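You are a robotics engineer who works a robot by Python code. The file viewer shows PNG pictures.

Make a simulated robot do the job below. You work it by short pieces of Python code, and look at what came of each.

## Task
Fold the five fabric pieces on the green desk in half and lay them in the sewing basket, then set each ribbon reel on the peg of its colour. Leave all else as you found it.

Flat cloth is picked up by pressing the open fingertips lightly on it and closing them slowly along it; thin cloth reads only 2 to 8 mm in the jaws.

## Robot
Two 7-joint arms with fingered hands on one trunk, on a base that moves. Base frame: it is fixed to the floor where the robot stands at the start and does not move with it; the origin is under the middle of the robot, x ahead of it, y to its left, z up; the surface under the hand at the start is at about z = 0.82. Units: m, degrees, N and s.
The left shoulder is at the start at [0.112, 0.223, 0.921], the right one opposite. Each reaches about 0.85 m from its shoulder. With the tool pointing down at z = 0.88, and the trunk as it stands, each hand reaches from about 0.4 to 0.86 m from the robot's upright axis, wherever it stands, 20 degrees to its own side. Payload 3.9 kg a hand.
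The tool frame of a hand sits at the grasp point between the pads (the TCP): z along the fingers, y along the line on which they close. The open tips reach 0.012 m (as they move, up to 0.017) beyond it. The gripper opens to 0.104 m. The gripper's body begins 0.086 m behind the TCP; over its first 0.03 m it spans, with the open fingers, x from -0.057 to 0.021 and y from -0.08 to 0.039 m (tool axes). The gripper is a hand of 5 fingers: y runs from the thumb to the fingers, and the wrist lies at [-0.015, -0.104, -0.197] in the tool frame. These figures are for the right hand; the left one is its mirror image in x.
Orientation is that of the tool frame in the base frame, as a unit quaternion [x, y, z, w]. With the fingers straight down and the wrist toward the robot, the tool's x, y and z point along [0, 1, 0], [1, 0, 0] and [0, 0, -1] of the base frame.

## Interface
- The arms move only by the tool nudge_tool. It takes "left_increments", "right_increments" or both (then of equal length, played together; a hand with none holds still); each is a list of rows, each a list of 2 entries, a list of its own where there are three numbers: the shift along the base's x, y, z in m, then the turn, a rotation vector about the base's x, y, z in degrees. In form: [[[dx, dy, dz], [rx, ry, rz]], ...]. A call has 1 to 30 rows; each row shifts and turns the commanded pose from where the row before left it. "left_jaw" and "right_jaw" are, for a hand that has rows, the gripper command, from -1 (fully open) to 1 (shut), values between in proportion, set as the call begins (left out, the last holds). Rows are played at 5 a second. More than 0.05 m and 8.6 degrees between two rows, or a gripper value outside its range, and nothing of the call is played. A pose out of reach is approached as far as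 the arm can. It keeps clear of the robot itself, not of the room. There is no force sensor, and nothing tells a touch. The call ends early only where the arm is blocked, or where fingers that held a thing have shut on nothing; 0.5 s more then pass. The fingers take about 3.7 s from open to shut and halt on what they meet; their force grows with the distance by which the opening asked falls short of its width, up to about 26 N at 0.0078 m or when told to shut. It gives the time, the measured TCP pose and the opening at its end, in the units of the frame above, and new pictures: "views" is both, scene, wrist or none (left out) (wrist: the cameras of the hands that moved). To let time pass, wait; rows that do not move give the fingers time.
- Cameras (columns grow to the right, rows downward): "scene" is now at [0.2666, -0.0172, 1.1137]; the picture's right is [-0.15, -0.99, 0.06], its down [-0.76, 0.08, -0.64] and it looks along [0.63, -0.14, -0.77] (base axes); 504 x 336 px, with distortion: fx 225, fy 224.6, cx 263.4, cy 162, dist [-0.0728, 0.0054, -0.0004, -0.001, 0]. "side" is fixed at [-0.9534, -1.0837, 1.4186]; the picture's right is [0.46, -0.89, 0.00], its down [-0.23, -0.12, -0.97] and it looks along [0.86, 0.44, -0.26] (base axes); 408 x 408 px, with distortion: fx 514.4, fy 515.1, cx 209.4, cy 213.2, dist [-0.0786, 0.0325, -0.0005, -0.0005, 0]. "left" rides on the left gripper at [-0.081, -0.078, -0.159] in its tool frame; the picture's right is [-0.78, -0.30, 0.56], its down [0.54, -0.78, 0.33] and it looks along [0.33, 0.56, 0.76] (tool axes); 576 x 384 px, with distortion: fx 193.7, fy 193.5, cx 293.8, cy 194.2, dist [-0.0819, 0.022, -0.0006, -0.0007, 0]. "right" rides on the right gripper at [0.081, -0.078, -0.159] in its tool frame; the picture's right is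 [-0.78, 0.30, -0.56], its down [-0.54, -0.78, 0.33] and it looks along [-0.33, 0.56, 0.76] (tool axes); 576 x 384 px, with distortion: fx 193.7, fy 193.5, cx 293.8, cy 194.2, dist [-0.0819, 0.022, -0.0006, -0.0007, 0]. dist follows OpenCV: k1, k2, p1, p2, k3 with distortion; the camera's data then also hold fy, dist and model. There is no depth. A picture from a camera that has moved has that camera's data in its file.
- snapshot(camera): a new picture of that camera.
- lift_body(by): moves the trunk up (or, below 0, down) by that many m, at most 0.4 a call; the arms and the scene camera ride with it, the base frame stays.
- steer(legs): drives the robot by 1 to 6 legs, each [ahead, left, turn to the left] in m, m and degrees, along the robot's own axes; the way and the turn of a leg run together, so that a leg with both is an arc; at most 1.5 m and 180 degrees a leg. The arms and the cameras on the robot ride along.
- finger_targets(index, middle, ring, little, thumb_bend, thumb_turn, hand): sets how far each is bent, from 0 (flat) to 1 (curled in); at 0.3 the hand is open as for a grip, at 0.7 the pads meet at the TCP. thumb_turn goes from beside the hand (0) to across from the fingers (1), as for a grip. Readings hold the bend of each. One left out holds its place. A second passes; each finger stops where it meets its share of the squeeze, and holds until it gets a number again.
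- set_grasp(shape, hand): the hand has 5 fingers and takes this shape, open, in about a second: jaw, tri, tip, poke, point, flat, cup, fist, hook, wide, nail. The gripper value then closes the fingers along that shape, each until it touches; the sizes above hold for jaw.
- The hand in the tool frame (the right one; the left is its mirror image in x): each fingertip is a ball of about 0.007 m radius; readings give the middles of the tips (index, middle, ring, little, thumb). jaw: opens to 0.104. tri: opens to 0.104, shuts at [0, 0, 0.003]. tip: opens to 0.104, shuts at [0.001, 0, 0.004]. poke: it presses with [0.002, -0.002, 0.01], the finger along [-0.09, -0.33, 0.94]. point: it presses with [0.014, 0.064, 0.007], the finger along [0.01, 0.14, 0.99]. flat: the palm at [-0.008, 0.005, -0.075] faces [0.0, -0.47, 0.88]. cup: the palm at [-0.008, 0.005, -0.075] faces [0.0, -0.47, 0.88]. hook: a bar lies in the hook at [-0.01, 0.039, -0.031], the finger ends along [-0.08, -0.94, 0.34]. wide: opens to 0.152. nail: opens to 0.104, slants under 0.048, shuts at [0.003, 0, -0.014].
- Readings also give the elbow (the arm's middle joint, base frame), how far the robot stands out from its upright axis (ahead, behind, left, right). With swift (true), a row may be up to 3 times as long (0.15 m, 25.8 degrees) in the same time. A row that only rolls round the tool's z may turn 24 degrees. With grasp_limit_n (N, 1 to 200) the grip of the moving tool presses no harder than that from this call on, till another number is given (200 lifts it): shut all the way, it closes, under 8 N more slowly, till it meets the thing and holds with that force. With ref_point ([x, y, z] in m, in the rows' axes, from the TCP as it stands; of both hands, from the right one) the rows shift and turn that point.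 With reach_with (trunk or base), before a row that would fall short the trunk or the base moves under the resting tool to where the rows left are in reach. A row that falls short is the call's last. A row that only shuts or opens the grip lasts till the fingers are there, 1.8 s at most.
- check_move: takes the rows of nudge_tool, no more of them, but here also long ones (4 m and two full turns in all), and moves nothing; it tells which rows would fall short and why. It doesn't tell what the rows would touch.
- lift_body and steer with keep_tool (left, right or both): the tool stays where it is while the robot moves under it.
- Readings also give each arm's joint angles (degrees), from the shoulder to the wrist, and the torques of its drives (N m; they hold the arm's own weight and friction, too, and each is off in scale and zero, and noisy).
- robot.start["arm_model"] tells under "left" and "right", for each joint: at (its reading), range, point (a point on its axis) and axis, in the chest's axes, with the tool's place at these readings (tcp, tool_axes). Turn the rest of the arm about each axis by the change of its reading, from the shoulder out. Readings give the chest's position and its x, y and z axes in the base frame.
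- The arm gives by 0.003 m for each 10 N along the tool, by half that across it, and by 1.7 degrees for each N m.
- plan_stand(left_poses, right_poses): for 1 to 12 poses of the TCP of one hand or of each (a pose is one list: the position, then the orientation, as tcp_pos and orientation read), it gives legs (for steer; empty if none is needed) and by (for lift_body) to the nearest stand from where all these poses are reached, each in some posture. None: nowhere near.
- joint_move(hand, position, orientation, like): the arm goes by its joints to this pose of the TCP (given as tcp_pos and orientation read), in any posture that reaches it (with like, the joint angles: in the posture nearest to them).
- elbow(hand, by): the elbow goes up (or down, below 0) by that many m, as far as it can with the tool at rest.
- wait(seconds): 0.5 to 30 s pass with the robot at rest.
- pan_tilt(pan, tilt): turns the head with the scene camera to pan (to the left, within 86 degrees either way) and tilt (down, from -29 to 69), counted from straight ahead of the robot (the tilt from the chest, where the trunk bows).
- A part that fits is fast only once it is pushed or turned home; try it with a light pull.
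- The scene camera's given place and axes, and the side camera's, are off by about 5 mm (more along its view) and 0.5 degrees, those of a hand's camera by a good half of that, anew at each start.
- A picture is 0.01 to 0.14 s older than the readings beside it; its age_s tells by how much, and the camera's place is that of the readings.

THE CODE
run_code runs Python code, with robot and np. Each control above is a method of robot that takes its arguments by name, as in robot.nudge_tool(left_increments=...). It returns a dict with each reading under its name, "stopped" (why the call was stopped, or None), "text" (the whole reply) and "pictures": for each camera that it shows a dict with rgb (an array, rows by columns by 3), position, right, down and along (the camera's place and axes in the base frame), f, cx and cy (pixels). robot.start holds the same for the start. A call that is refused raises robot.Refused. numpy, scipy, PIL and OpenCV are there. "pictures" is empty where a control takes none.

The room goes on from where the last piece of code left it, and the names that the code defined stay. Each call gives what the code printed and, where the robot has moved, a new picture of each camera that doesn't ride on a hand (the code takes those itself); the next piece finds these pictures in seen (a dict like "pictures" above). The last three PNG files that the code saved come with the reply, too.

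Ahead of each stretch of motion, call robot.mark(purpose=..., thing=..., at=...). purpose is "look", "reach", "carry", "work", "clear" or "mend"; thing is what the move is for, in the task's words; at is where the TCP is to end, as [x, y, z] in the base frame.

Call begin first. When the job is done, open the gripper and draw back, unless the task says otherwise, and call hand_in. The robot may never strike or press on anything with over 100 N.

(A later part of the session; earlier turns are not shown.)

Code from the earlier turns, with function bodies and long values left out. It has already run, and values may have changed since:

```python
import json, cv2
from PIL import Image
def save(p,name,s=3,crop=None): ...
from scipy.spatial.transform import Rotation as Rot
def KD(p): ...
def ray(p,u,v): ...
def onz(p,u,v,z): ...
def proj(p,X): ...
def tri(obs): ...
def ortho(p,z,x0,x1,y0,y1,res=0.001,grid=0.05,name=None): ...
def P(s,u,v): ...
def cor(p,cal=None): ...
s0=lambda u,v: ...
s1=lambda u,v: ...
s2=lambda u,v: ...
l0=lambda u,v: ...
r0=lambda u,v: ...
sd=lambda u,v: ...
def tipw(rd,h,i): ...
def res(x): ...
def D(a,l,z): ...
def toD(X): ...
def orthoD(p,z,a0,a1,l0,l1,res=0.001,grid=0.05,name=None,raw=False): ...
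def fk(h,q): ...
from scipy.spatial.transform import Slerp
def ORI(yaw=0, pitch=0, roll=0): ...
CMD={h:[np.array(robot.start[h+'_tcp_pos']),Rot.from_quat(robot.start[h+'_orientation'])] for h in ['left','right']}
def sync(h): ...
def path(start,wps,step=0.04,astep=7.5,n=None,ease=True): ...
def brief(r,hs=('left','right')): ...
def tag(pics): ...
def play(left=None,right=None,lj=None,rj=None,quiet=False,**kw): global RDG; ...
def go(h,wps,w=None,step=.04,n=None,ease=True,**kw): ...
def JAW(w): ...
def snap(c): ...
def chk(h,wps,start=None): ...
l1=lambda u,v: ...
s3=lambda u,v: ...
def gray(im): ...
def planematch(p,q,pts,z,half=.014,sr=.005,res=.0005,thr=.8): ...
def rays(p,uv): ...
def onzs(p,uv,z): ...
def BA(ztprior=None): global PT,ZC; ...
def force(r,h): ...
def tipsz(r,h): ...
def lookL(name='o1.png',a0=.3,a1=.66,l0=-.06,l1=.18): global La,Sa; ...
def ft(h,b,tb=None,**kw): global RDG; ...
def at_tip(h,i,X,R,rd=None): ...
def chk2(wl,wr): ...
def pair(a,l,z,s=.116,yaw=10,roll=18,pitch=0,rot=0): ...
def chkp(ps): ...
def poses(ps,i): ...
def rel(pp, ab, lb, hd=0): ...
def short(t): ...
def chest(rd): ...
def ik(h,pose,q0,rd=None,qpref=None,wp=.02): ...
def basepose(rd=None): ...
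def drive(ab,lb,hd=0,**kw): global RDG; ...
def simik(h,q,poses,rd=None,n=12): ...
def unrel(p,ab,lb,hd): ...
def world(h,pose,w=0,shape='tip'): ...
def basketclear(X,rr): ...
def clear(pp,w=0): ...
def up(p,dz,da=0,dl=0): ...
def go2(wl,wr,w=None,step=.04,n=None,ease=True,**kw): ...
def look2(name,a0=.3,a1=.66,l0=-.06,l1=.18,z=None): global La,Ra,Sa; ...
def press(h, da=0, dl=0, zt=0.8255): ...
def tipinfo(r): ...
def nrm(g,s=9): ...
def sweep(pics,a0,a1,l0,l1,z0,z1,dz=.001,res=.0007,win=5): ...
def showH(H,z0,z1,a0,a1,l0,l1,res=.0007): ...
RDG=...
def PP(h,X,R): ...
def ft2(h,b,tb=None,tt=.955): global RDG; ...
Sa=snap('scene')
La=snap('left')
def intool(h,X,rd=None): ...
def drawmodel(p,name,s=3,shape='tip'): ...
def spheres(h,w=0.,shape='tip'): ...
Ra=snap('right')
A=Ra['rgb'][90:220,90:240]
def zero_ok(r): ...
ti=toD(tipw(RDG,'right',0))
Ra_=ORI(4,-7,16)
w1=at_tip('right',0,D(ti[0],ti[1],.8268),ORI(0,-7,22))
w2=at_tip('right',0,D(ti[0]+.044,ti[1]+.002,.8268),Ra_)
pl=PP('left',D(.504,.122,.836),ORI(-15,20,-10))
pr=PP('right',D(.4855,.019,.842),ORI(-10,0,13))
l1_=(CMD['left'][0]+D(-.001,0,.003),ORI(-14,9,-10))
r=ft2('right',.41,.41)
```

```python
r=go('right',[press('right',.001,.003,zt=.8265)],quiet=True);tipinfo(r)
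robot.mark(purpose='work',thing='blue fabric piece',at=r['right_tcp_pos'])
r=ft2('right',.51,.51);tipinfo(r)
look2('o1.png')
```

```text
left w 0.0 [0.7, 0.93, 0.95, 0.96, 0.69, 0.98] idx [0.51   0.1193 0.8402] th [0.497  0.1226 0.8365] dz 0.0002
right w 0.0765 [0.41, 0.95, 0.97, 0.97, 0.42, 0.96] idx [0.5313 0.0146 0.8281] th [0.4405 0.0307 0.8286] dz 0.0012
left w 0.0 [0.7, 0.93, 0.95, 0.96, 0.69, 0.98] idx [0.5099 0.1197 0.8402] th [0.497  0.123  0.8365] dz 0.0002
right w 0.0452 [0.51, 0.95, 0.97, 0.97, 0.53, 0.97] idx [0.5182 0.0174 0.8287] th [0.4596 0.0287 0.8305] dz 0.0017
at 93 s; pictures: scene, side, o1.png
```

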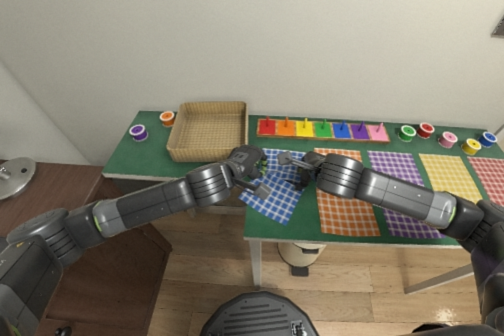

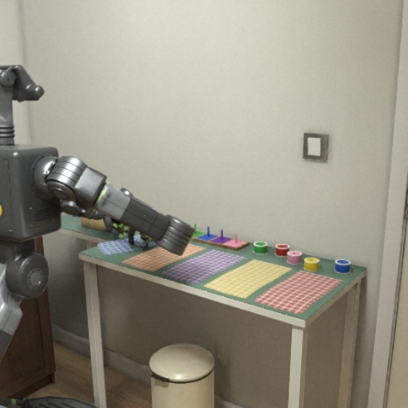

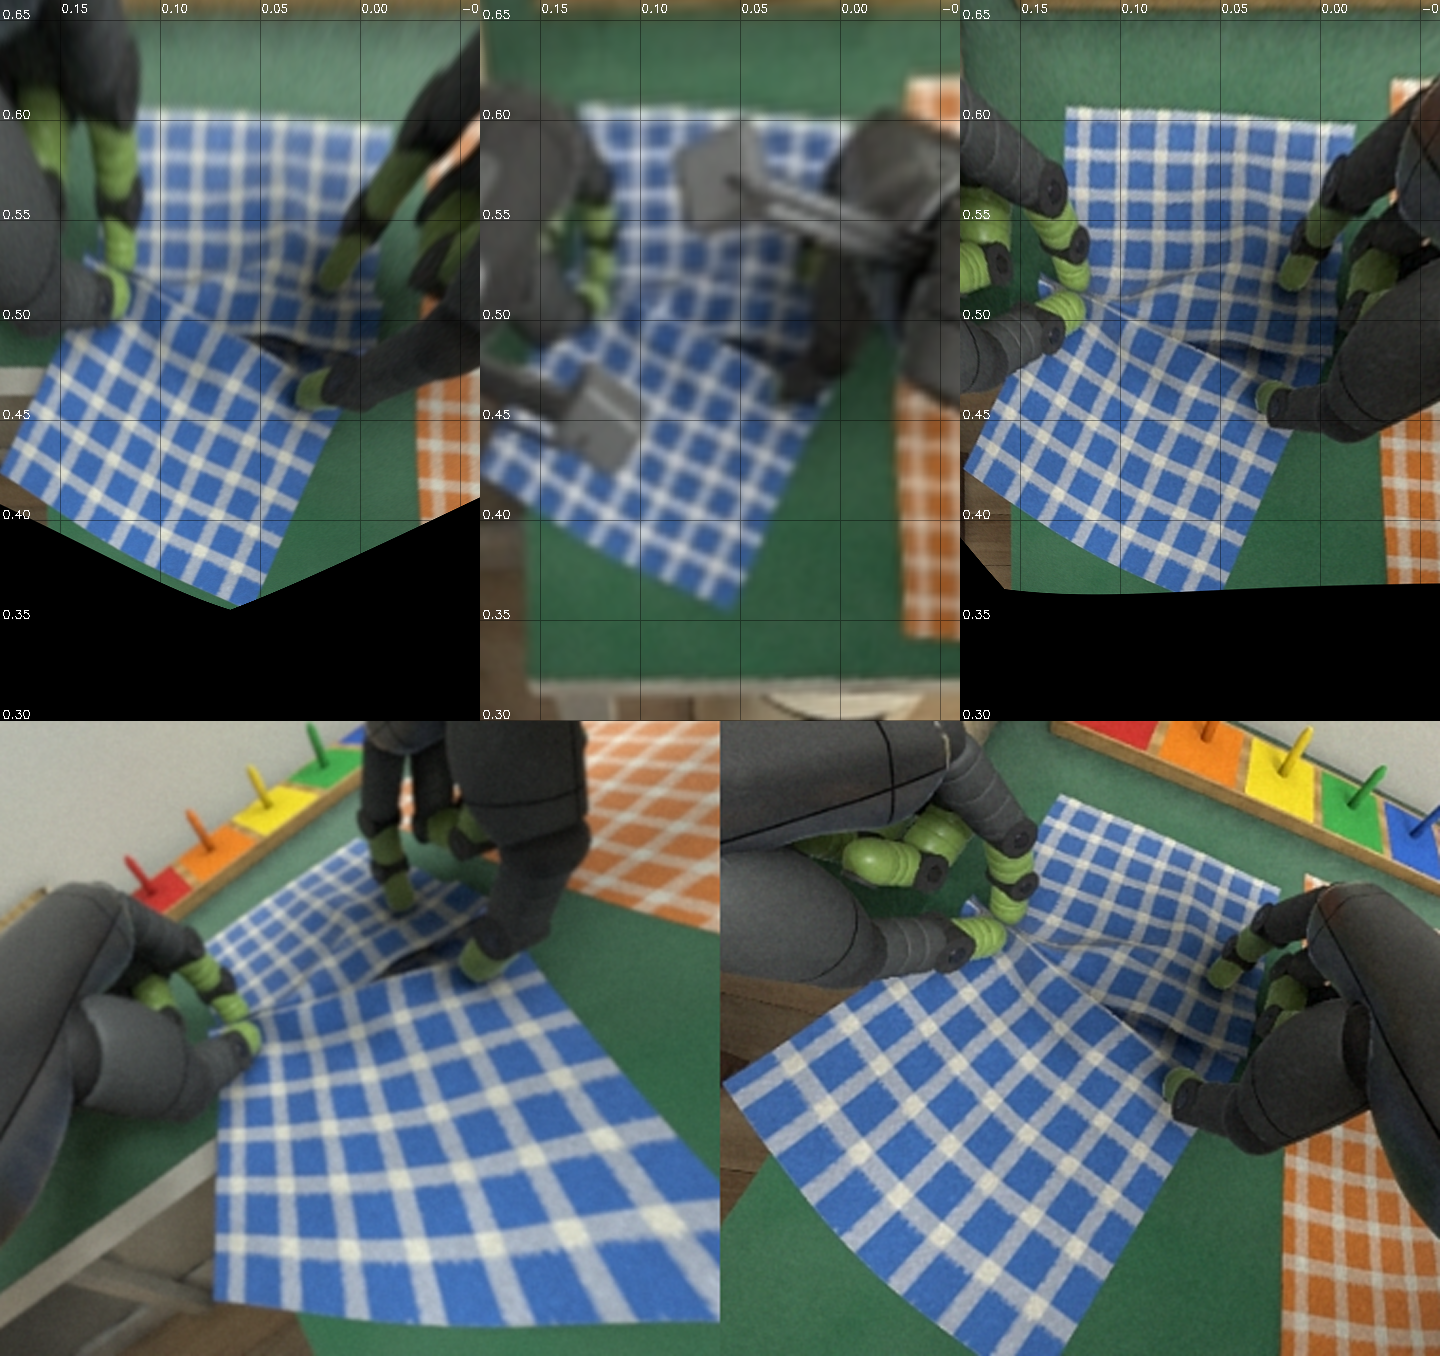

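```python
def pitch_about(h,i,deg,dz=0):
    ti,tt=tipw(RDG,h,0),tipw(RDG,h,4);ax=np.cross(ti-tt,[0,0,1.]);ax/=np.linalg.norm(ax)
    dR=Rot.from_rotvec(ax*np.radians(deg));c=CMD[h][0]+CMD[h][1].apply(RDG[h+'_fingertips'][i])
    return (c+dR.apply(CMD[h][0]-c)+[0,0,dz],dR*CMD[h][1])
robot.mark(purpose='mend',thing='blue fabric piece',at=r['right_tcp_pos'])
r=go('right',[pitch_about('right',0,-2.5)],quiet=True)
r=robot.finger_targets(thumb_bend=.40,thumb_turn=.955,hand='right');RDG=r;tipinfo(r);print(r['right_fingertips'][4])
r=go('right',[press('right',zt=.826)],quiet=True) if False else r
def presst(h,zi,zt_,da=0,dl=0):
    # commanded pose whose unloaded index / thumb tips would stand at heights zi / zt_
    p,R=CMD[h];fi=np.array(RDG[h+'_fingertips'][0]);fth=np.array(RDG[h+'_fingertips'][4]);fi[2]=.0038;fth[2]=.0028
    ti,tt=p+R.apply(fi),p+R.apply(fth);v=ti-tt;L=np.linalg.norm(v);ax=np.cross(v,[0,0,1.]);ax/=np.linalg.norm(ax)
    dR=Rot.from_rotvec(ax*(np.arcsin((zi-zt_)/L)-np.arcsin(v[2]/L)));m=(ti+tt)/2;m2=m+D(da,dl,0);m2[2]=(zi+zt_)/2
    R2=dR*R;return (m2-R2.apply((fi+fth)/2),R2,.008)
r=go('right',[presst('right',.8262,.8238)],quiet=True);tipinfo(r)
robot.mark(purpose='work',thing='blue fabric piece',at=r['right_tcp_pos'])
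r=robot.finger_targets(thumb_bend=.51,thumb_turn=.955,hand='right');RDG=r;tipinfo(r)
look2('o1.png')
```

```text
left w 0.0 [0.7, 0.93, 0.95, 0.96, 0.69, 0.98] idx [0.5101 0.1196 0.8402] th [0.4972 0.123  0.8365] dz 0.0002
right w 0.0626 [0.52, 0.95, 0.97, 0.97, 0.41, 0.97] idx [0.517  0.0169 0.8284] th [0.4405 0.0314 0.8318] dz 0.0017
[0.0062, -0.048, 0.0033]
left w 0.0 [0.7, 0.93, 0.95, 0.96, 0.69, 0.98] idx [0.5097 0.1191 0.8404] th [0.4968 0.1225 0.8367] dz 0.0004
right w 0.0666 [0.49, 0.95, 0.97, 0.97, 0.4, 0.96] idx [0.5205 0.0169 0.8316] th [0.4412 0.0312 0.8293] dz 0.0048
left w 0.0 [0.7, 0.93, 0.95, 0.96, 0.69, 0.98] idx [0.5094 0.1201 0.8406] th [0.4965 0.1234 0.8369] dz 0.0006
right w 0.0405 [0.51, 0.95, 0.97, 0.97, 0.54, 0.99] idx [0.5166 0.0204 0.8306] th [0.4606 0.0257 0.8308] dz 0.0039
at 97 s; pictures: scene, side, o1.png
```

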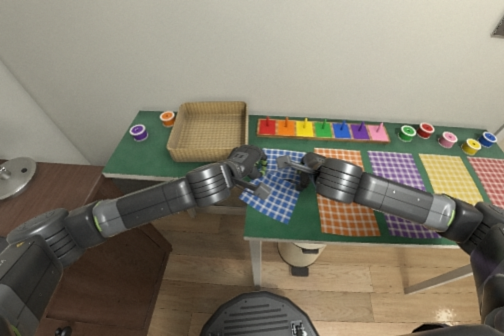

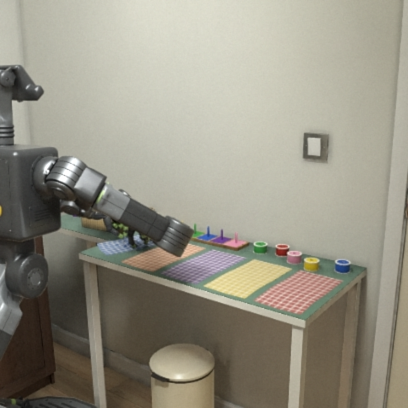

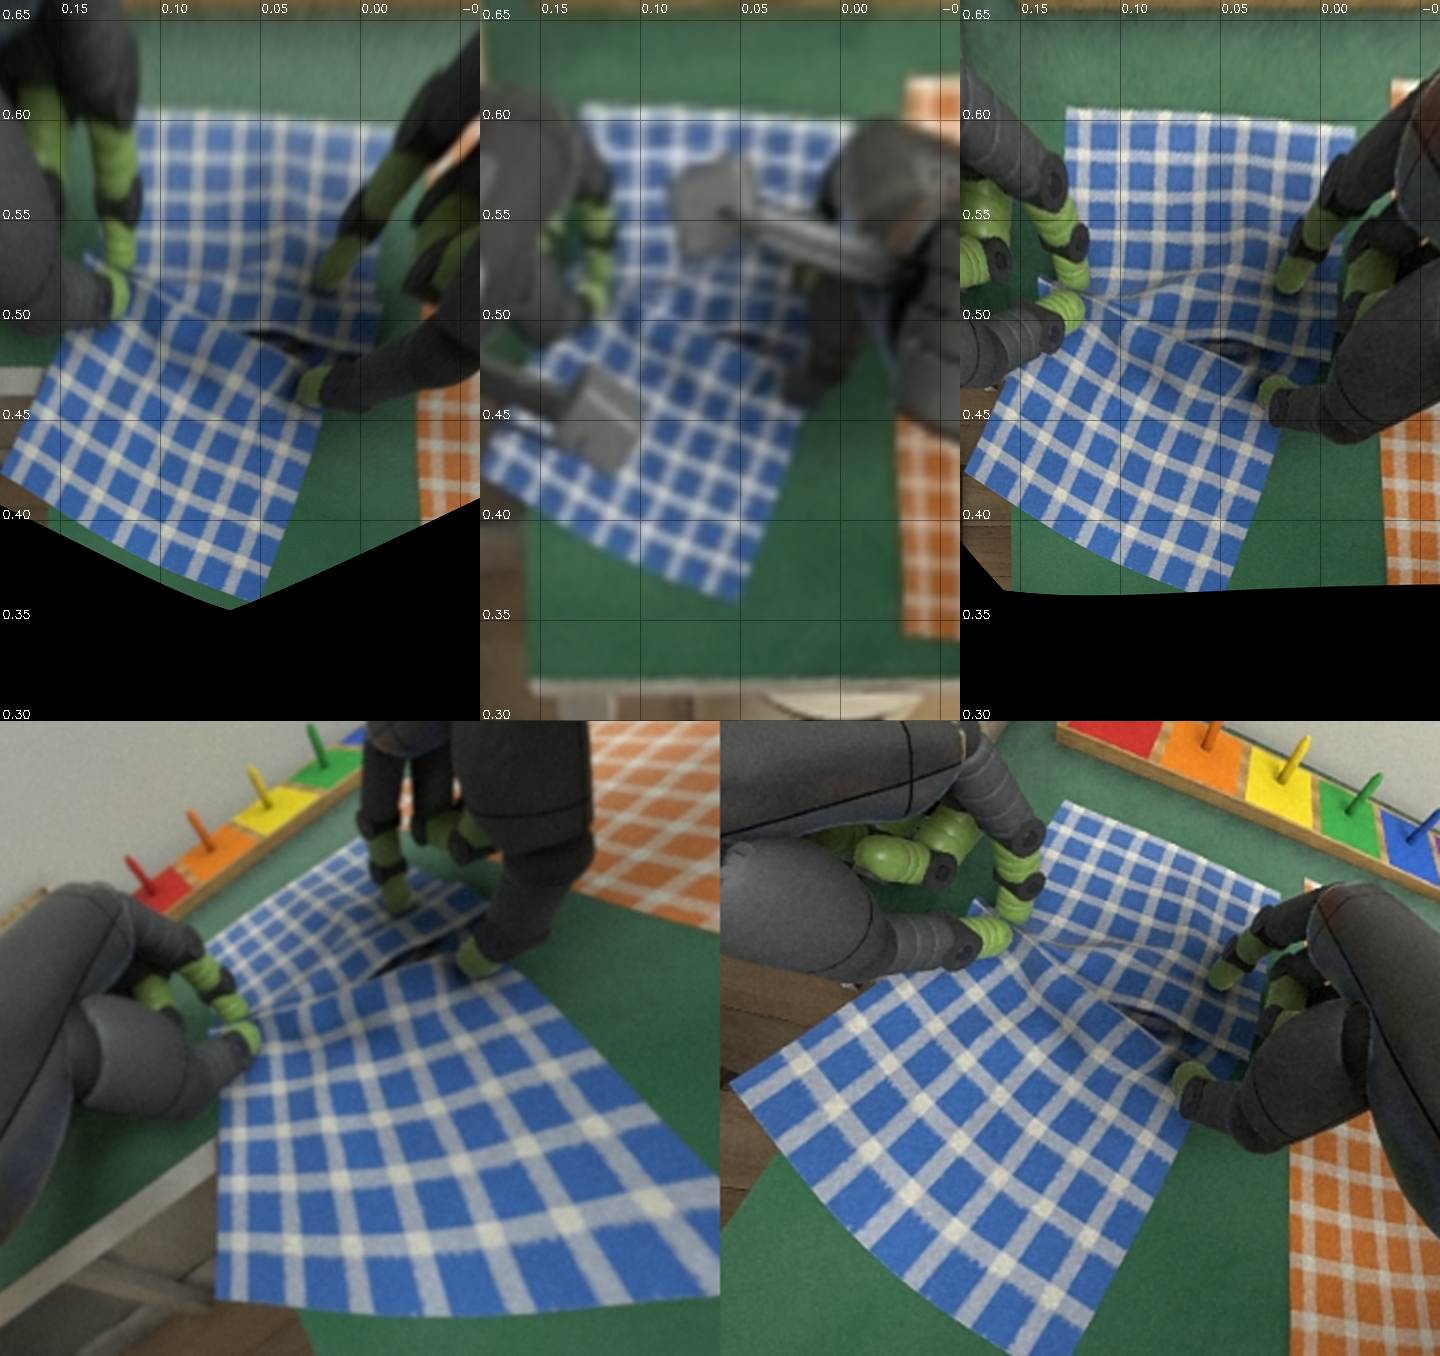

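```python
Sd=snap('side')
def crop_at(p,X,half=35,s=9):
    u,v=proj(cor(p),X);u,v=int(u),int(v);im=np.pad(p['rgb'],((half,half),(half,half),(0,0)))[v:v+2*half,u:u+2*half]
    im=(255*(im/255.)**.7).astype(np.uint8)
    return cv2.resize(im,None,fx=s,fy=s,interpolation=cv2.INTER_CUBIC)
X=tipw(RDG,'right',4);Y=tipw(RDG,'left',4)
Image.fromarray(np.vstack([np.hstack([crop_at(La,X),crop_at(Ra,X)]),np.hstack([crop_at(Ra,Y),crop_at(La,Y)])])).save('o2.png')
print(RDG['text'])
print(clear((CMD['left'],CMD['right']),.04))
```

```text
time_s: 97.2
left_tcp_pos: [0.5178, 0.048, 0.8384]
left_orientation: [0.832, 0.521, 0.02, 0.191]
left_width: 0.0
left_shape: fingers
left_bend: [0.7, 0.93, 0.95, 0.96, 0.69, 0.98]
left_fingertips: [[-0.0079, 0.0086, 0.0022], [0.0084, -0.0039, -0.0466], [0.0247, -0.0075, -0.0561], [0.036, -0.0078, -0.0617], [-0.0082, -0.0052, 0.0012]]
left_joint angles: [52.9, 27.0, -75.5, 110.4, 11.1, -56.3, 65.7]
left_joint torques: [11.37, -0.58, 8.05, 2.81, -0.78, 0.32, -0.18]
left_elbow: [0.303, 0.45, 0.961]
right_tcp_pos: [0.4808, -0.0589, 0.8313]
right_orientation: [0.808, 0.577, 0.107, -0.051]
right_width: 0.0405
right_shape: fingers
right_bend: [0.51, 0.95, 0.97, 0.97, 0.54, 0.99]
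right_fingertips: [[0.0066, 0.0317, 0.0036], [-0.008, -0.004, -0.0505], [-0.0249, -0.0057, -0.0572], [-0.0356, -0.0079, -0.0639], [0.0028, -0.0243, 0.0002]]
right_joint angles: [43.9, 46.7, -62.4, 126.8, 18.6, -85.6, 91.0]
right_joint torques: [7.36, 4.15, 3.47, 0.96, -0.4, -0.87, -0.35]
right_elbow: [0.233, -0.354, 0.977]
trunk travel left (down, up): [-0.269, 0.123]
robot x, y, heading: [0.0439, 0.093, 0.0]
stands out: [0.51, 0.38, 0.42, 0.52]
chest position: [0.0311, 0.0955, 1.1531]
chest axes: [[0.9984, 0.0002, -0.0562], [-0.0002, 1.0, -0.0001], [0.0562, 0.0001, 0.9984]]
head pan, tilt: [-5.1, 48.1]
hands 0.030 (23, 23) basket L 0.007(13) R 0.164(5) low 0.829 wall 0.224
at 100 s; pictures: o2.png
```

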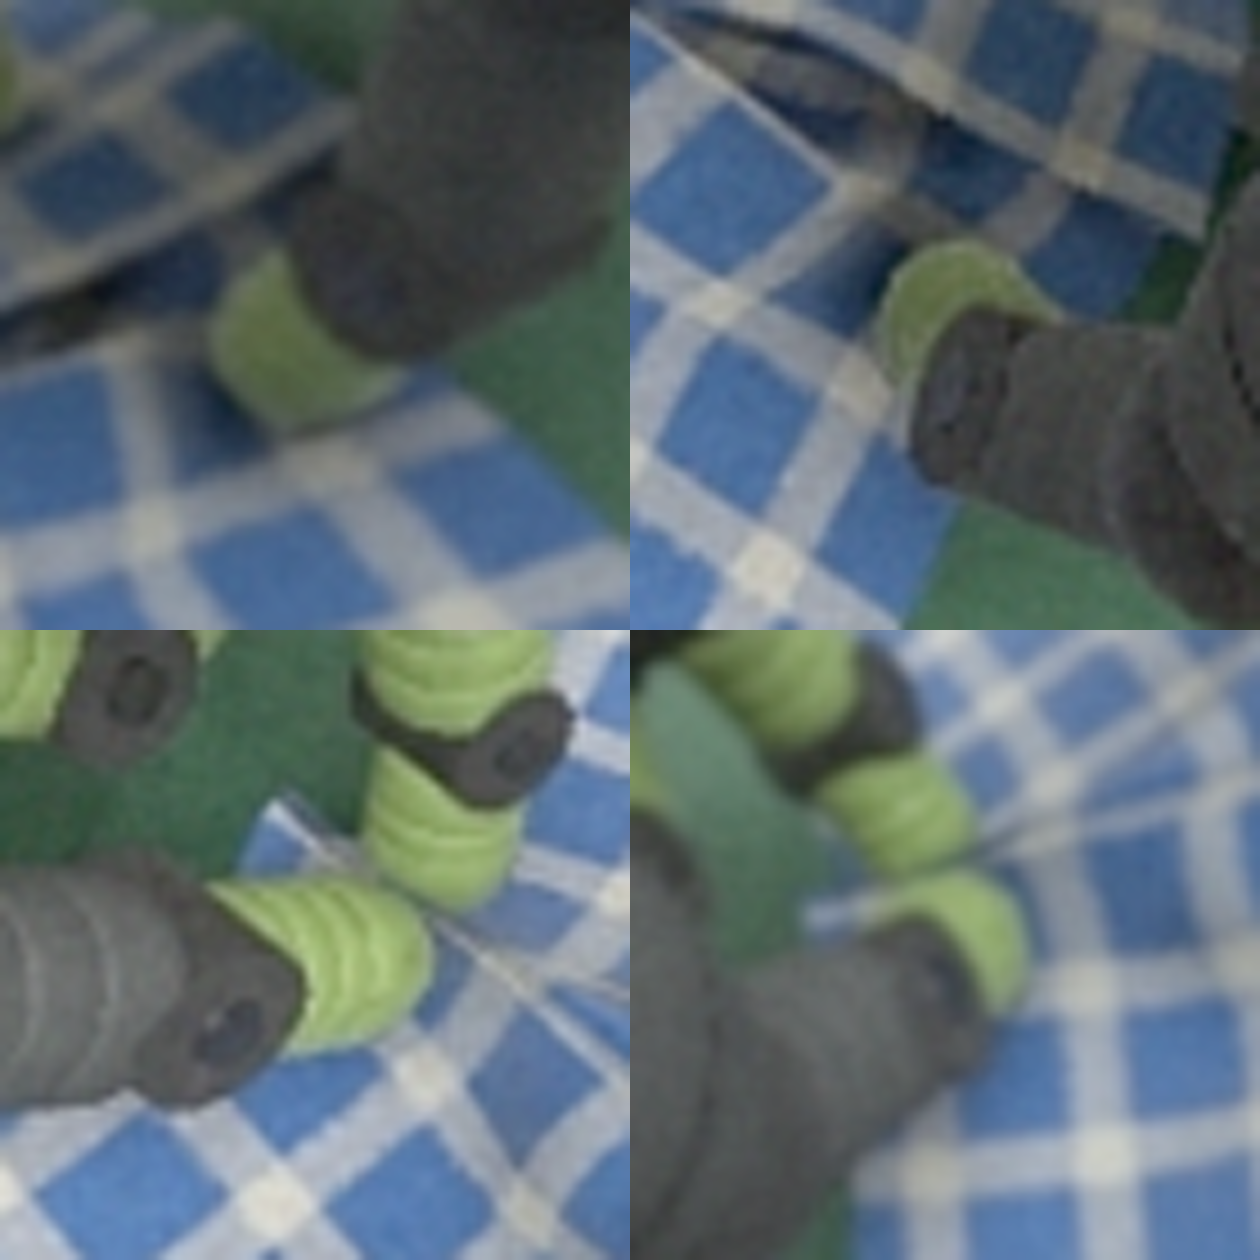

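```python
fi=np.array([.0064,.032,.0038])
def idxpose(X,R): return (np.asarray(X)-R.apply(fi),R)
wa=idxpose(D(.5166,.020,.8268),ORI(-11,-3,12));wb=idxpose(D(.492,.023,.8268),ORI(-14,-4.5,10))
print(clear((CMD['left'],wb),.04))
robot.mark(purpose='work',thing='blue fabric piece',at=wb[0].tolist())
r=go('right',[wa+(.006,),wb+(.008,)],quiet=True)
r=robot.finger_targets(thumb_bend=.65,thumb_turn=.955,hand='right');RDG=r;tipinfo(r);print(r['right_fingertips'])
look2('o1.png')
```

```text
hands 0.030 (23, 23) basket L 0.007(13) R 0.165(7) low 0.829 wall 0.224
left w 0.0 [0.7, 0.93, 0.95, 0.96, 0.69, 0.98] idx [0.5104 0.1194 0.8403] th [0.4974 0.1227 0.8366] dz 0.0003
right w 0.033 [0.49, 0.95, 0.97, 0.97, 0.65, 0.99] idx [0.4953 0.0244 0.8282] th [0.448  0.0315 0.8333] dz 0.0023
[[0.0089, 0.033, 0.0054], [-0.008, -0.004, -0.0505], [-0.0249, -0.0057, -0.0572], [-0.0356, -0.0079, -0.0639], [0.0045, -0.0148, 0.0028]]
at 103 s; pictures: scene, side, o1.png
```

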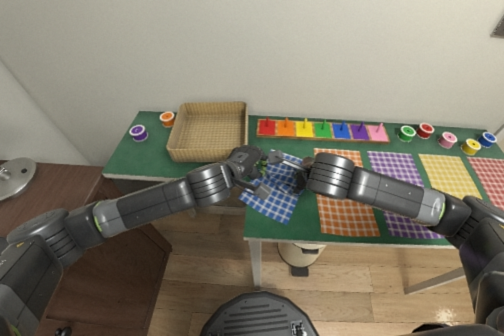

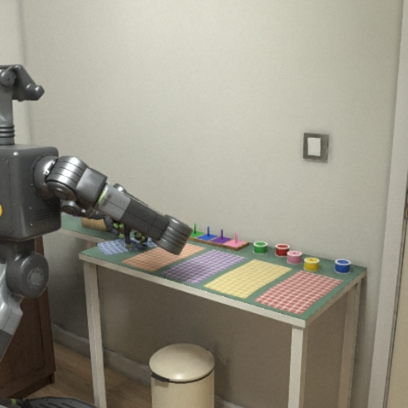

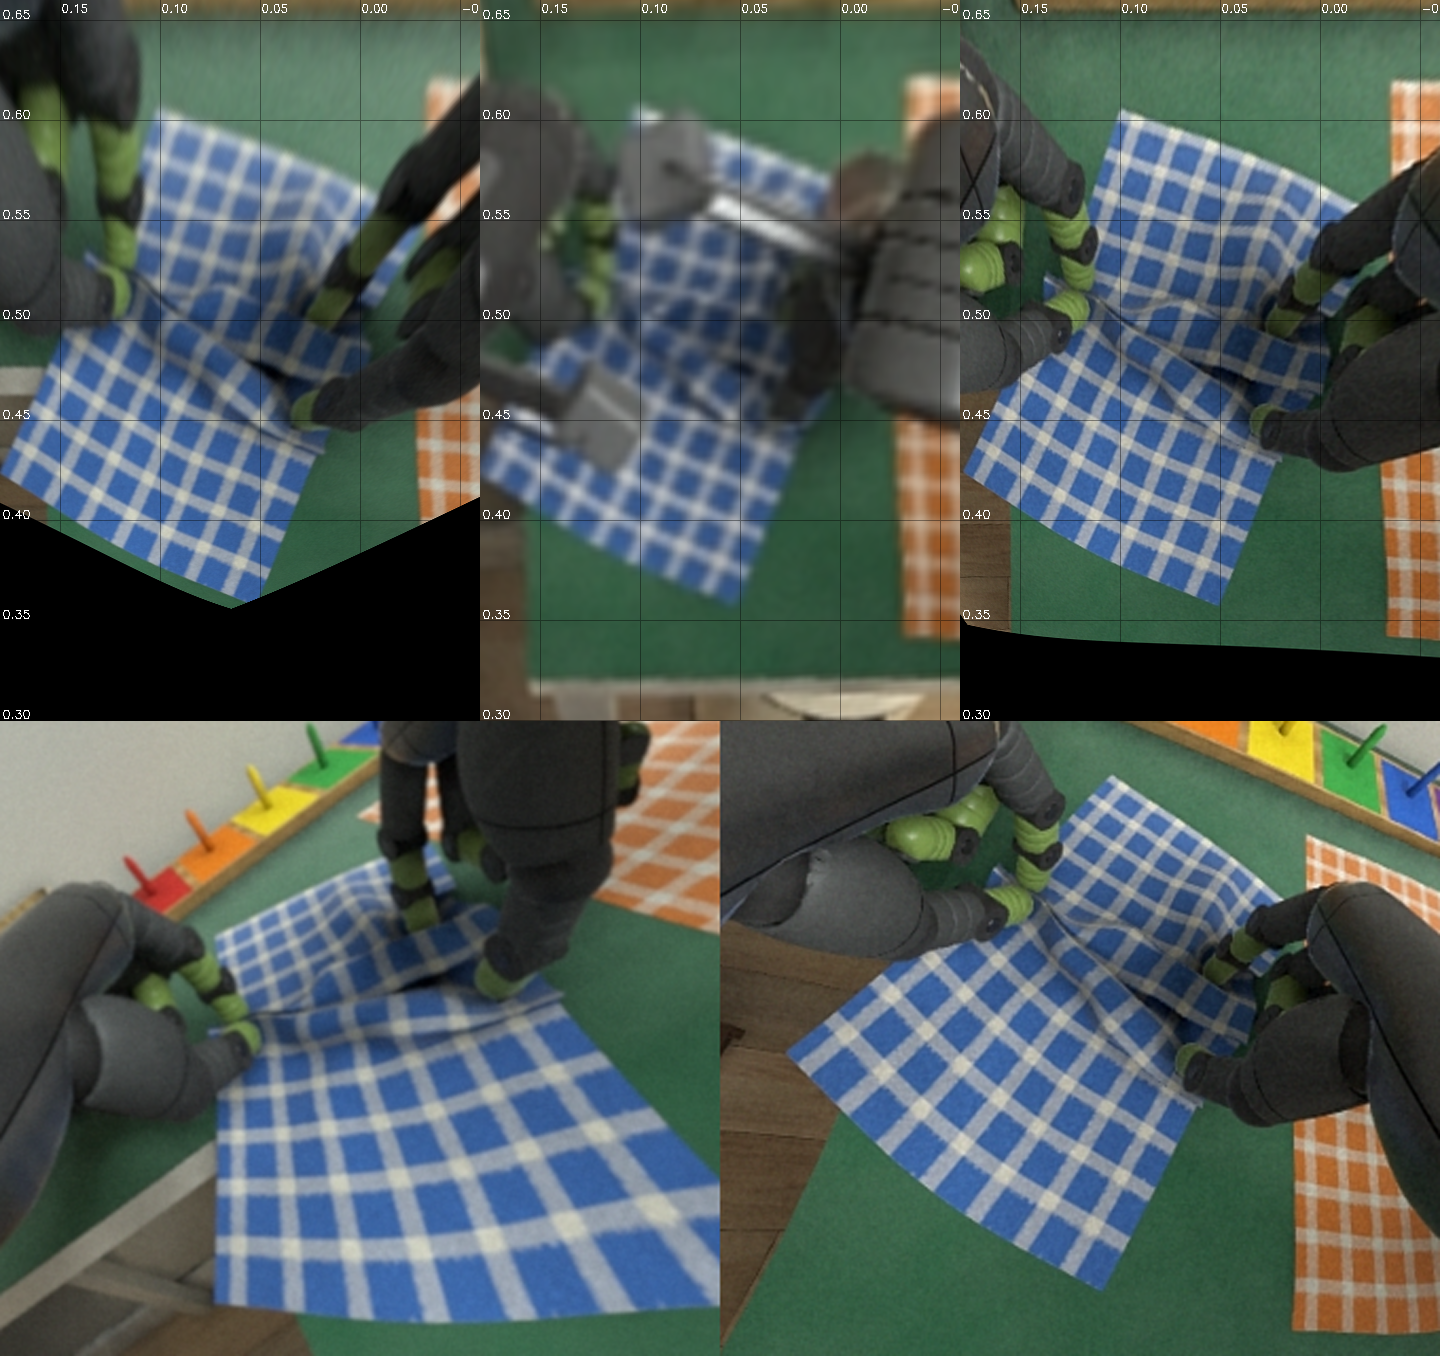

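```python
r=go('right',[up(CMD['right'],.010)+(.01,)],quiet=True)
r=robot.finger_targets(index=.38,hand='right');RDG=r
fi=np.array(r['right_fingertips'][0]);print(fi)
r=go('right',[idxpose(D(.496,.023,.836),ORI(-15,-1,9))+(.01,)],quiet=True);tipinfo(r)
r=go('right',[presst('right',.8264,.8272)],quiet=True);tipinfo(r)
r=robot.finger_targets(index=.53,hand='right');RDG=r;tipinfo(r)
look2('o1.png')
```

```text
[0.0059 0.0479 0.004 ]
left w 0.0 [0.7, 0.93, 0.95, 0.96, 0.69, 0.98] idx [0.5105 0.1197 0.8403] th [0.4976 0.123  0.8366] dz 0.0003
right w 0.0483 [0.38, 0.95, 0.97, 0.97, 0.66, 0.99] idx [0.497  0.0223 0.8347] th [0.4361 0.0369 0.8369] dz -0.0012
left w 0.0 [0.7, 0.93, 0.95, 0.96, 0.69, 0.98] idx [0.5098 0.1197 0.8406] th [0.4969 0.123  0.8369] dz 0.0006
right w 0.0483 [0.38, 0.95, 0.97, 0.97, 0.65, 0.98] idx [0.4969 0.0227 0.8287] th [0.4357 0.0388 0.8296] dz 0.0025
left w 0.0 [0.7, 0.93, 0.95, 0.96, 0.69, 0.98] idx [0.5102 0.1201 0.8403] th [0.4973 0.1234 0.8366] dz 0.0003
right w 0.0279 [0.53, 0.95, 0.97, 0.97, 0.62, 1.0] idx [0.4793 0.0288 0.8284] th [0.437  0.0372 0.8295] dz 0.0018
at 111 s; pictures: scene, side, o1.png
```

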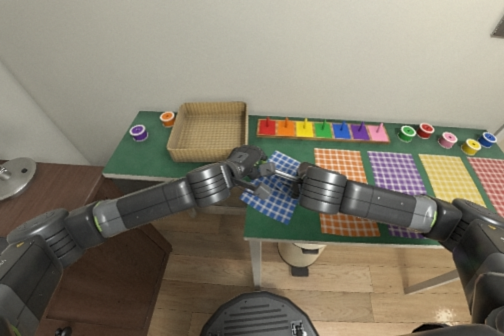

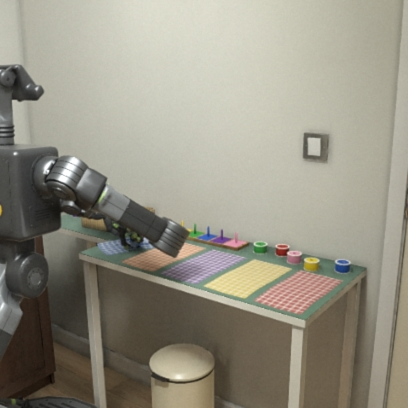

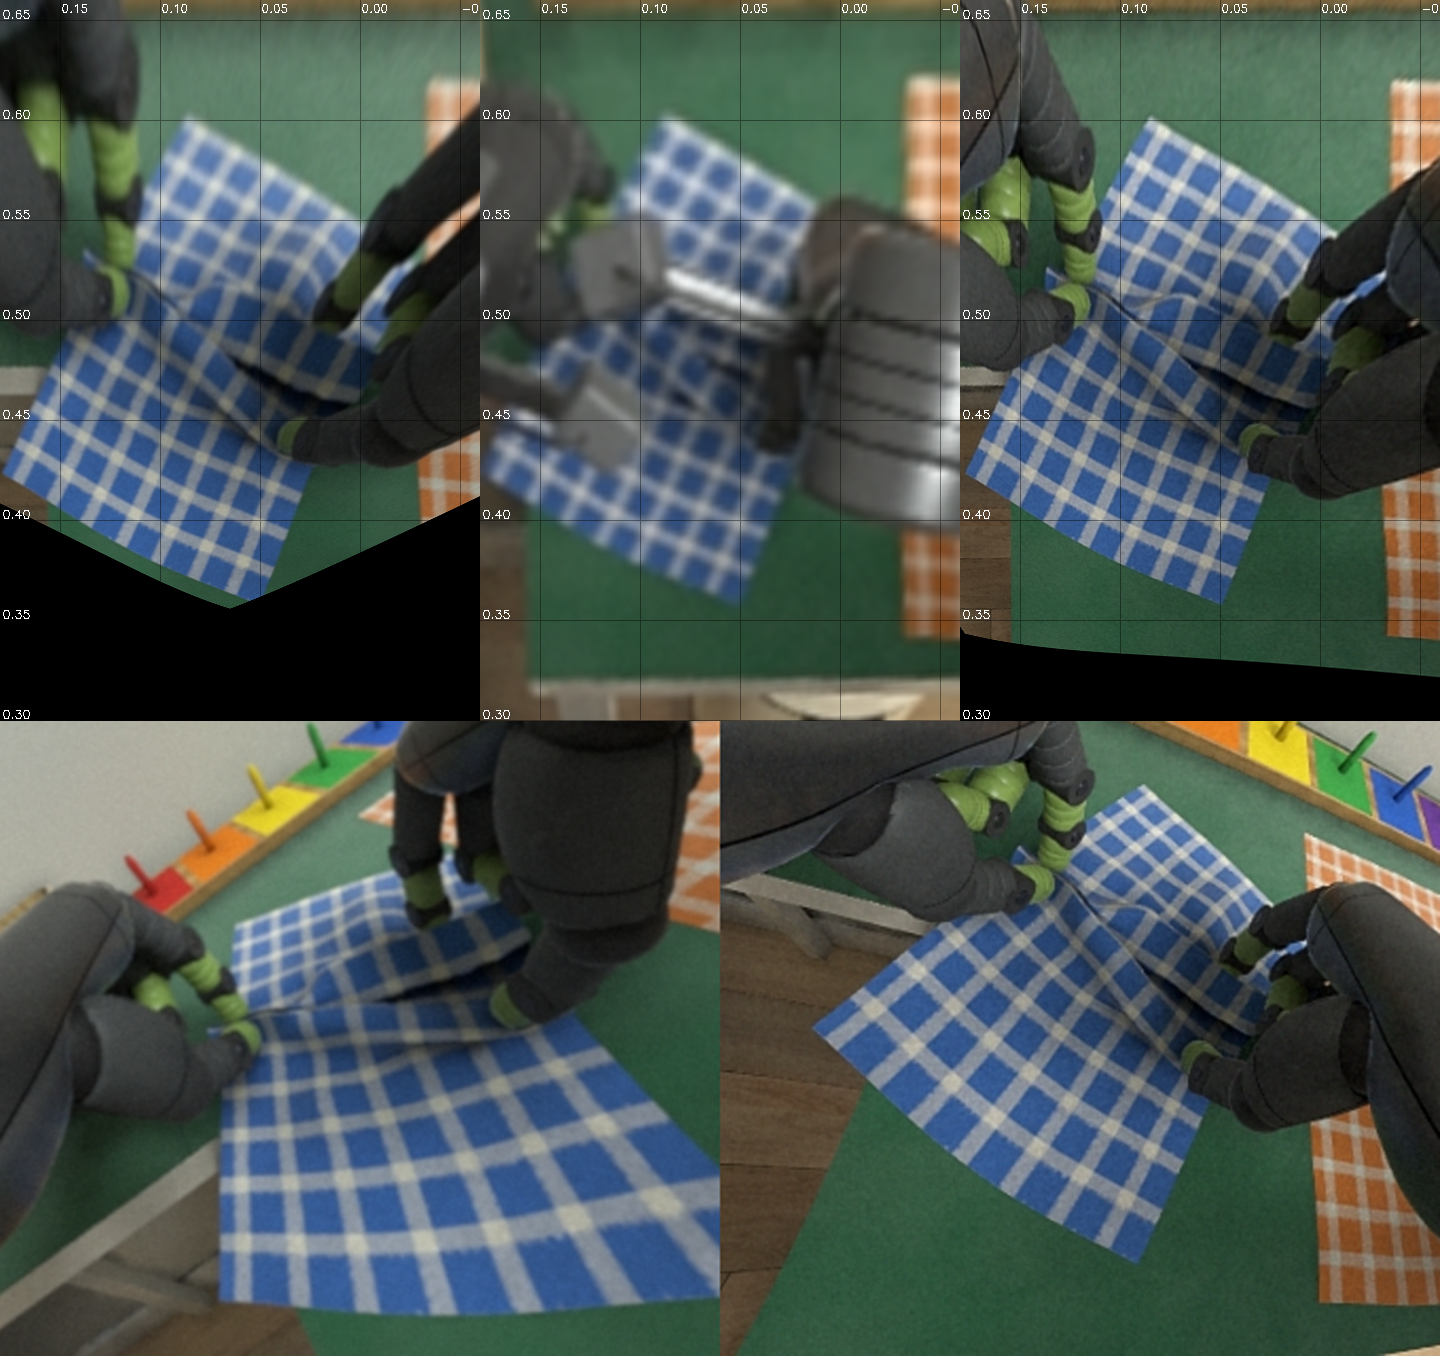

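```python
r=ft2('right',.66,.66);tipinfo(r)
r=ft2('right',.76,.76);tipinfo(r);print(r['right_fingertips'])
def pinchpt(h,rd=None):
    rd=rd or RDG;return toD((tipw(rd,h,0)+tipw(rd,h,4))/2)
print(pinchpt('left'),pinchpt('right'))
pl=PP('left',D(.49,.123,.865),ORI(-20,10,-11));pr=PP('right',D(.458,.022,.865),ORI(0,0,13))
print(clear((pl,pr)))
robot.mark(purpose='work',thing='blue fabric piece',at=pl[0].tolist())
r=go2([pl+(.012,)],[pr+(.012,)],quiet=True);tipinfo(r);zero_ok(r)
look2('o1.png')
```

```text
left w 0.0 [0.7, 0.93, 0.95, 0.96, 0.69, 0.98] idx [0.5103 0.1196 0.8403] th [0.4974 0.1229 0.8366] dz 0.0003
right w 0.0207 [0.56, 0.95, 0.97, 0.97, 0.66, 0.98] idx [0.4736 0.0318 0.8271] th [0.4395 0.038  0.8297] dz 0.0037
left w 0.0 [0.7, 0.93, 0.95, 0.96, 0.69, 0.98] idx [0.5104 0.1198 0.8404] th [0.4975 0.1231 0.8367] dz 0.0004
right w 0.0003 [0.62, 0.95, 0.97, 0.97, 0.74, 0.99] idx [0.4681 0.0317 0.8281] th [0.4545 0.0364 0.8343] dz 0.0031
[[0.0062, 0.0158, 0.0055], [-0.008, -0.004, -0.0505], [-0.0249, -0.0057, -0.0572], [-0.0356, -0.0079, -0.0639], [0.0082, 0.0015, -0.0006]]
[0.5039 0.1214 0.8385] [0.4613 0.0341 0.8312]
hands 0.028 (23, 23) basket L 0.018(13) R 0.168(7) low 0.867 wall 0.227
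left w 0.0 [0.7, 0.93, 0.95, 0.96, 0.69, 0.99] idx [0.4968 0.1201 0.8672] th [0.4838 0.1248 0.8659] dz -0.0004
right w 0.0 [0.63, 0.95, 0.97, 0.97, 0.74, 0.99] idx [0.4723 0.0222 0.863 ] th [0.4584 0.0221 0.868 ] dz -0.0006
at 115 s; pictures: scene, side, o1.png
```

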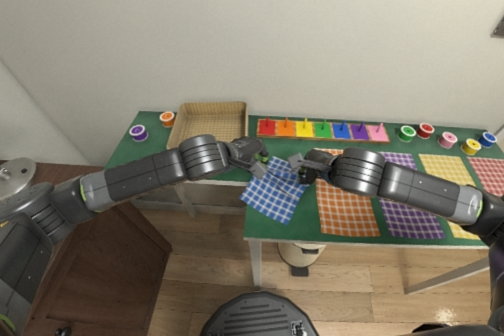

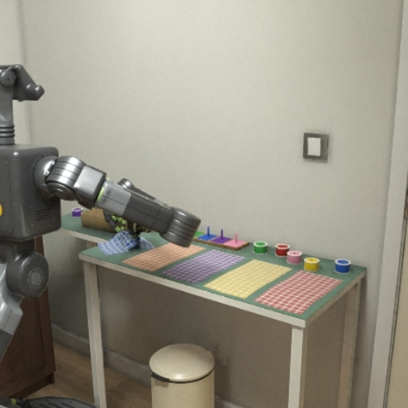

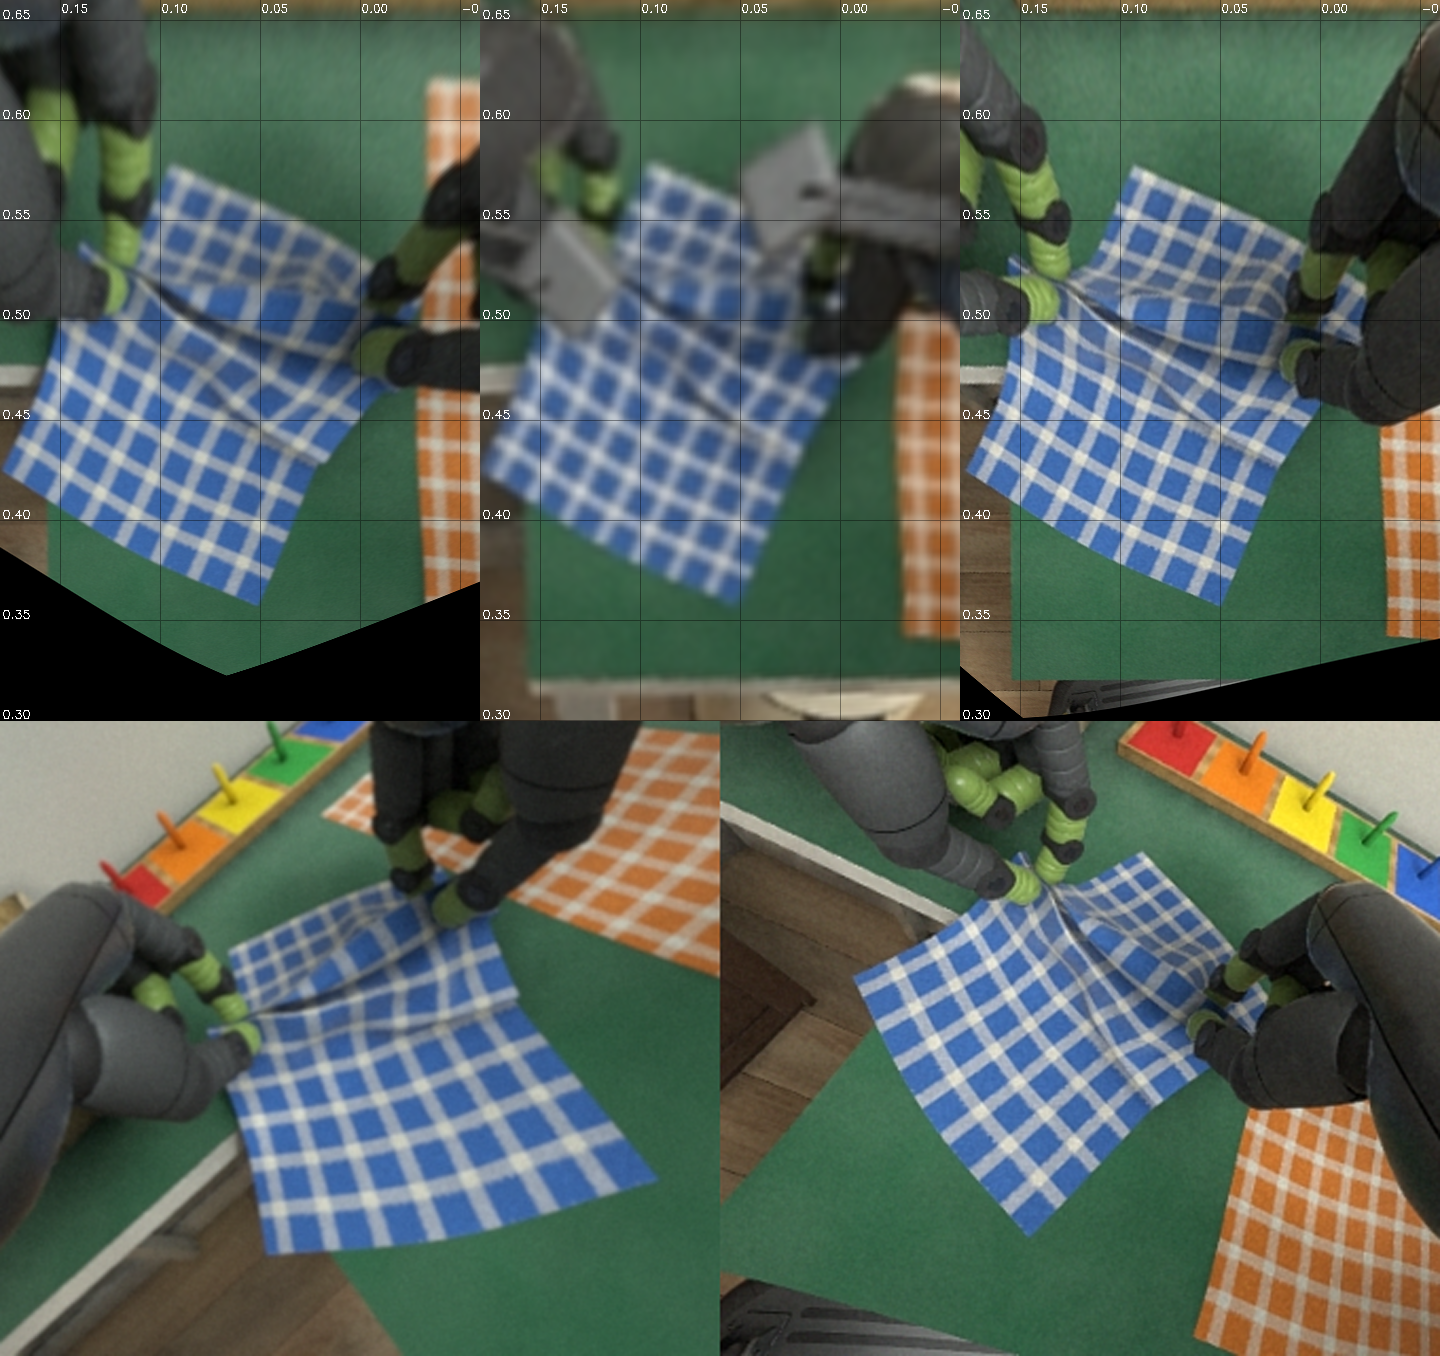

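```python
cl,cr,cs=cor(La),cor(Ra),cor(Sa)
X,e=tri([(c,*proj(c,D(a,l,ZC))) for c,a,l in [(cl,.423,.179),(cr,.424,.177),(cs,.424,.179)]]);print('overhanging corner',toD(X),e)
def pair2(a,l,z,s=.105,yaw=15,roll=12,pitch=0):
    return PP('left',D(a,l+s/2,z),ORI(-yaw,pitch,-roll)),PP('right',D(a,l-s/2,z),ORI(yaw,pitch,roll))
for yaw,roll in [(15,12),(25,8),(33,3)]:
    print(yaw,roll,clear(pair2(.315,0,.822,yaw=yaw,roll=roll,pitch=45)))
    for ab in [.03,-.05,-.1,-.15,-.2]:
        ps=[pair2(.40,0,.88,yaw=yaw,roll=roll,pitch=20),pair2(.36,0,.83,yaw=yaw,roll=roll,pitch=45),pair2(.312,0,.822,yaw=yaw,roll=roll,pitch=45)]
        ps=[rel(p,ab,0,0) for p in ps]
        o=simik('left',RDG['left_joint angles'],[p[0] for p in ps])[-1];o2=simik('right',RDG['right_joint angles'],[p[1] for p in ps])[-1]
        print('  ',ab,short(chkp(ps))[:200],o[0].round(),unrel(o[2],ab,0,0).round(2),o2[0].round())
```

```text
overhanging corner [0.4243 0.1791 0.8192] [0.001, 0.0008, 0.0008]
15 12 hands 0.087 (23, 23) basket L 0.216(13) R 0.320(5) low 0.812 wall 0.430
   0.03 every row is in reach [ 14.  50. -86. 134. -70. -61. 101.] [0.1  0.46 0.93] [ 10.  51. -81. 134. -71. -58. 101.]
   -0.05 every row is in reach [ 16.  47. -72. 128. -58. -49.  98.] [0.04 0.45 0.92] [ 11.  47. -66. 128. -58. -46.  96.]
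   -0.1 every row is in reach [ 17.  44. -63. 122. -50. -42.  93.] [-0.01  0.44  0.91] [ 12.  42. -57. 122. -49. -38.  90.]
   -0.15 every row is in reach [ 18.  39. -55. 115. -42. -34.  87.] [-0.04  0.42  0.9 ] [ 14.  37. -50. 115. -40. -31.  82.]
   -0.2 every row is in reach [ 20.  33. -49. 107. -34. -27.  78.] [-0.08  0.39  0.89] [ 17.  32. -44. 107. -30. -25.  72.]
25 8 hands 0.087 (5, 5) basket L 0.211(13) R 0.319(6) low 0.812 wall 0.424
   0.03 every row is in reach [ 10.  54. -78. 135. -70. -49.  99.] [0.09 0.48 0.94] [  4.  54. -71. 135. -70. -44.  98.]
   -0.05 every row is in reach [ 10.  48. -61. 128. -54. -35.  91.] [0.01 0.46 0.92] [  3.  46. -53. 128. -52. -30.  87.]
   -0.1 every row is in reach [ 11.  43. -52. 121. -43. -28.  81.] [-0.03  0.44  0.9 ] [  6.  41. -46. 122. -38. -24.  74.]
   -0.15 every row is in reach [ 14.  38. -47. 114. -30. -22.  70.] [-0.06  0.42  0.89] [ 12.  37. -43. 114. -24. -20.  63.]
   -0.2 every row is in reach [ 20.  33. -45. 106. -17. -18.  59.] [-0.08  0.39  0.89] [ 18.  33. -42. 106. -11. -17.  52.]
33 3 hands 0.083 (7, 7) basket L 0.211(13) R 0.319(6) low 0.812 wall 0.421
   0.03 every row is in reach [  9.  55. -74. 135. -69. -42.  96.] [0.08 0.48 0.95] [  0.  55. -65. 135. -69. -37.  95.]
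   -0.05 every row is in reach [  7.  48. -55. 127. -50. -28.  83.] [0.   0.46 0.92] [  0.  46. -47. 127. -45. -23.  76.]
   -0.1 every row is in reach [ 10.  43. -49. 121. -35. -21.  71.] [-0.03  0.44  0.9 ] [  6.  41. -44. 121. -29. -19.  62.]
   -0.15 every row is in reach [ 15.  39. -46. 113. -21. -17.  59.] [-0.05  0.42  0.9 ] [ 13.  38. -43. 113. -14. -16.  51.]
   -0.2 every row is in reach [ 22.  35. -45. 105.  -7. -14.  47.] [-0.07  0.4   0.89] [ 20.  35. -43. 104.  -0. -13.  39.]
at 115 s; pictures: scene, side
```

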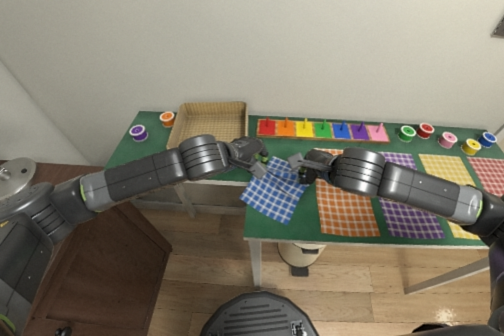

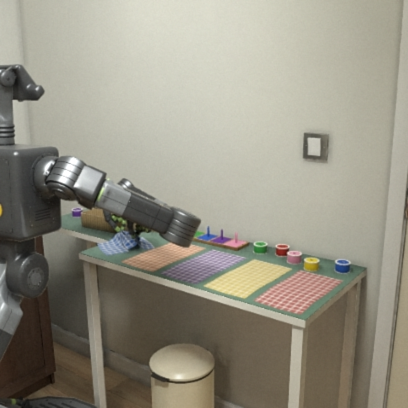

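```python
pl=PP('left',D(.493,.116,.848),ORI(-12,14,-11));pr=PP('right',D(.512,.006,.848),ORI(8,0,13))
print(clear((pl,pr),.03))
robot.mark(purpose='mend',thing='blue fabric piece',at=pl[0].tolist())
r=go2([pl+(.012,)],[pr+(.012,)],quiet=True);zero_ok(r)
look2('o1.png')
```

```text
hands 0.060 (23, 23) basket L 0.017(13) R 0.168(7) low 0.846 wall 0.204
at 117 s; pictures: scene, side, o1.png
```

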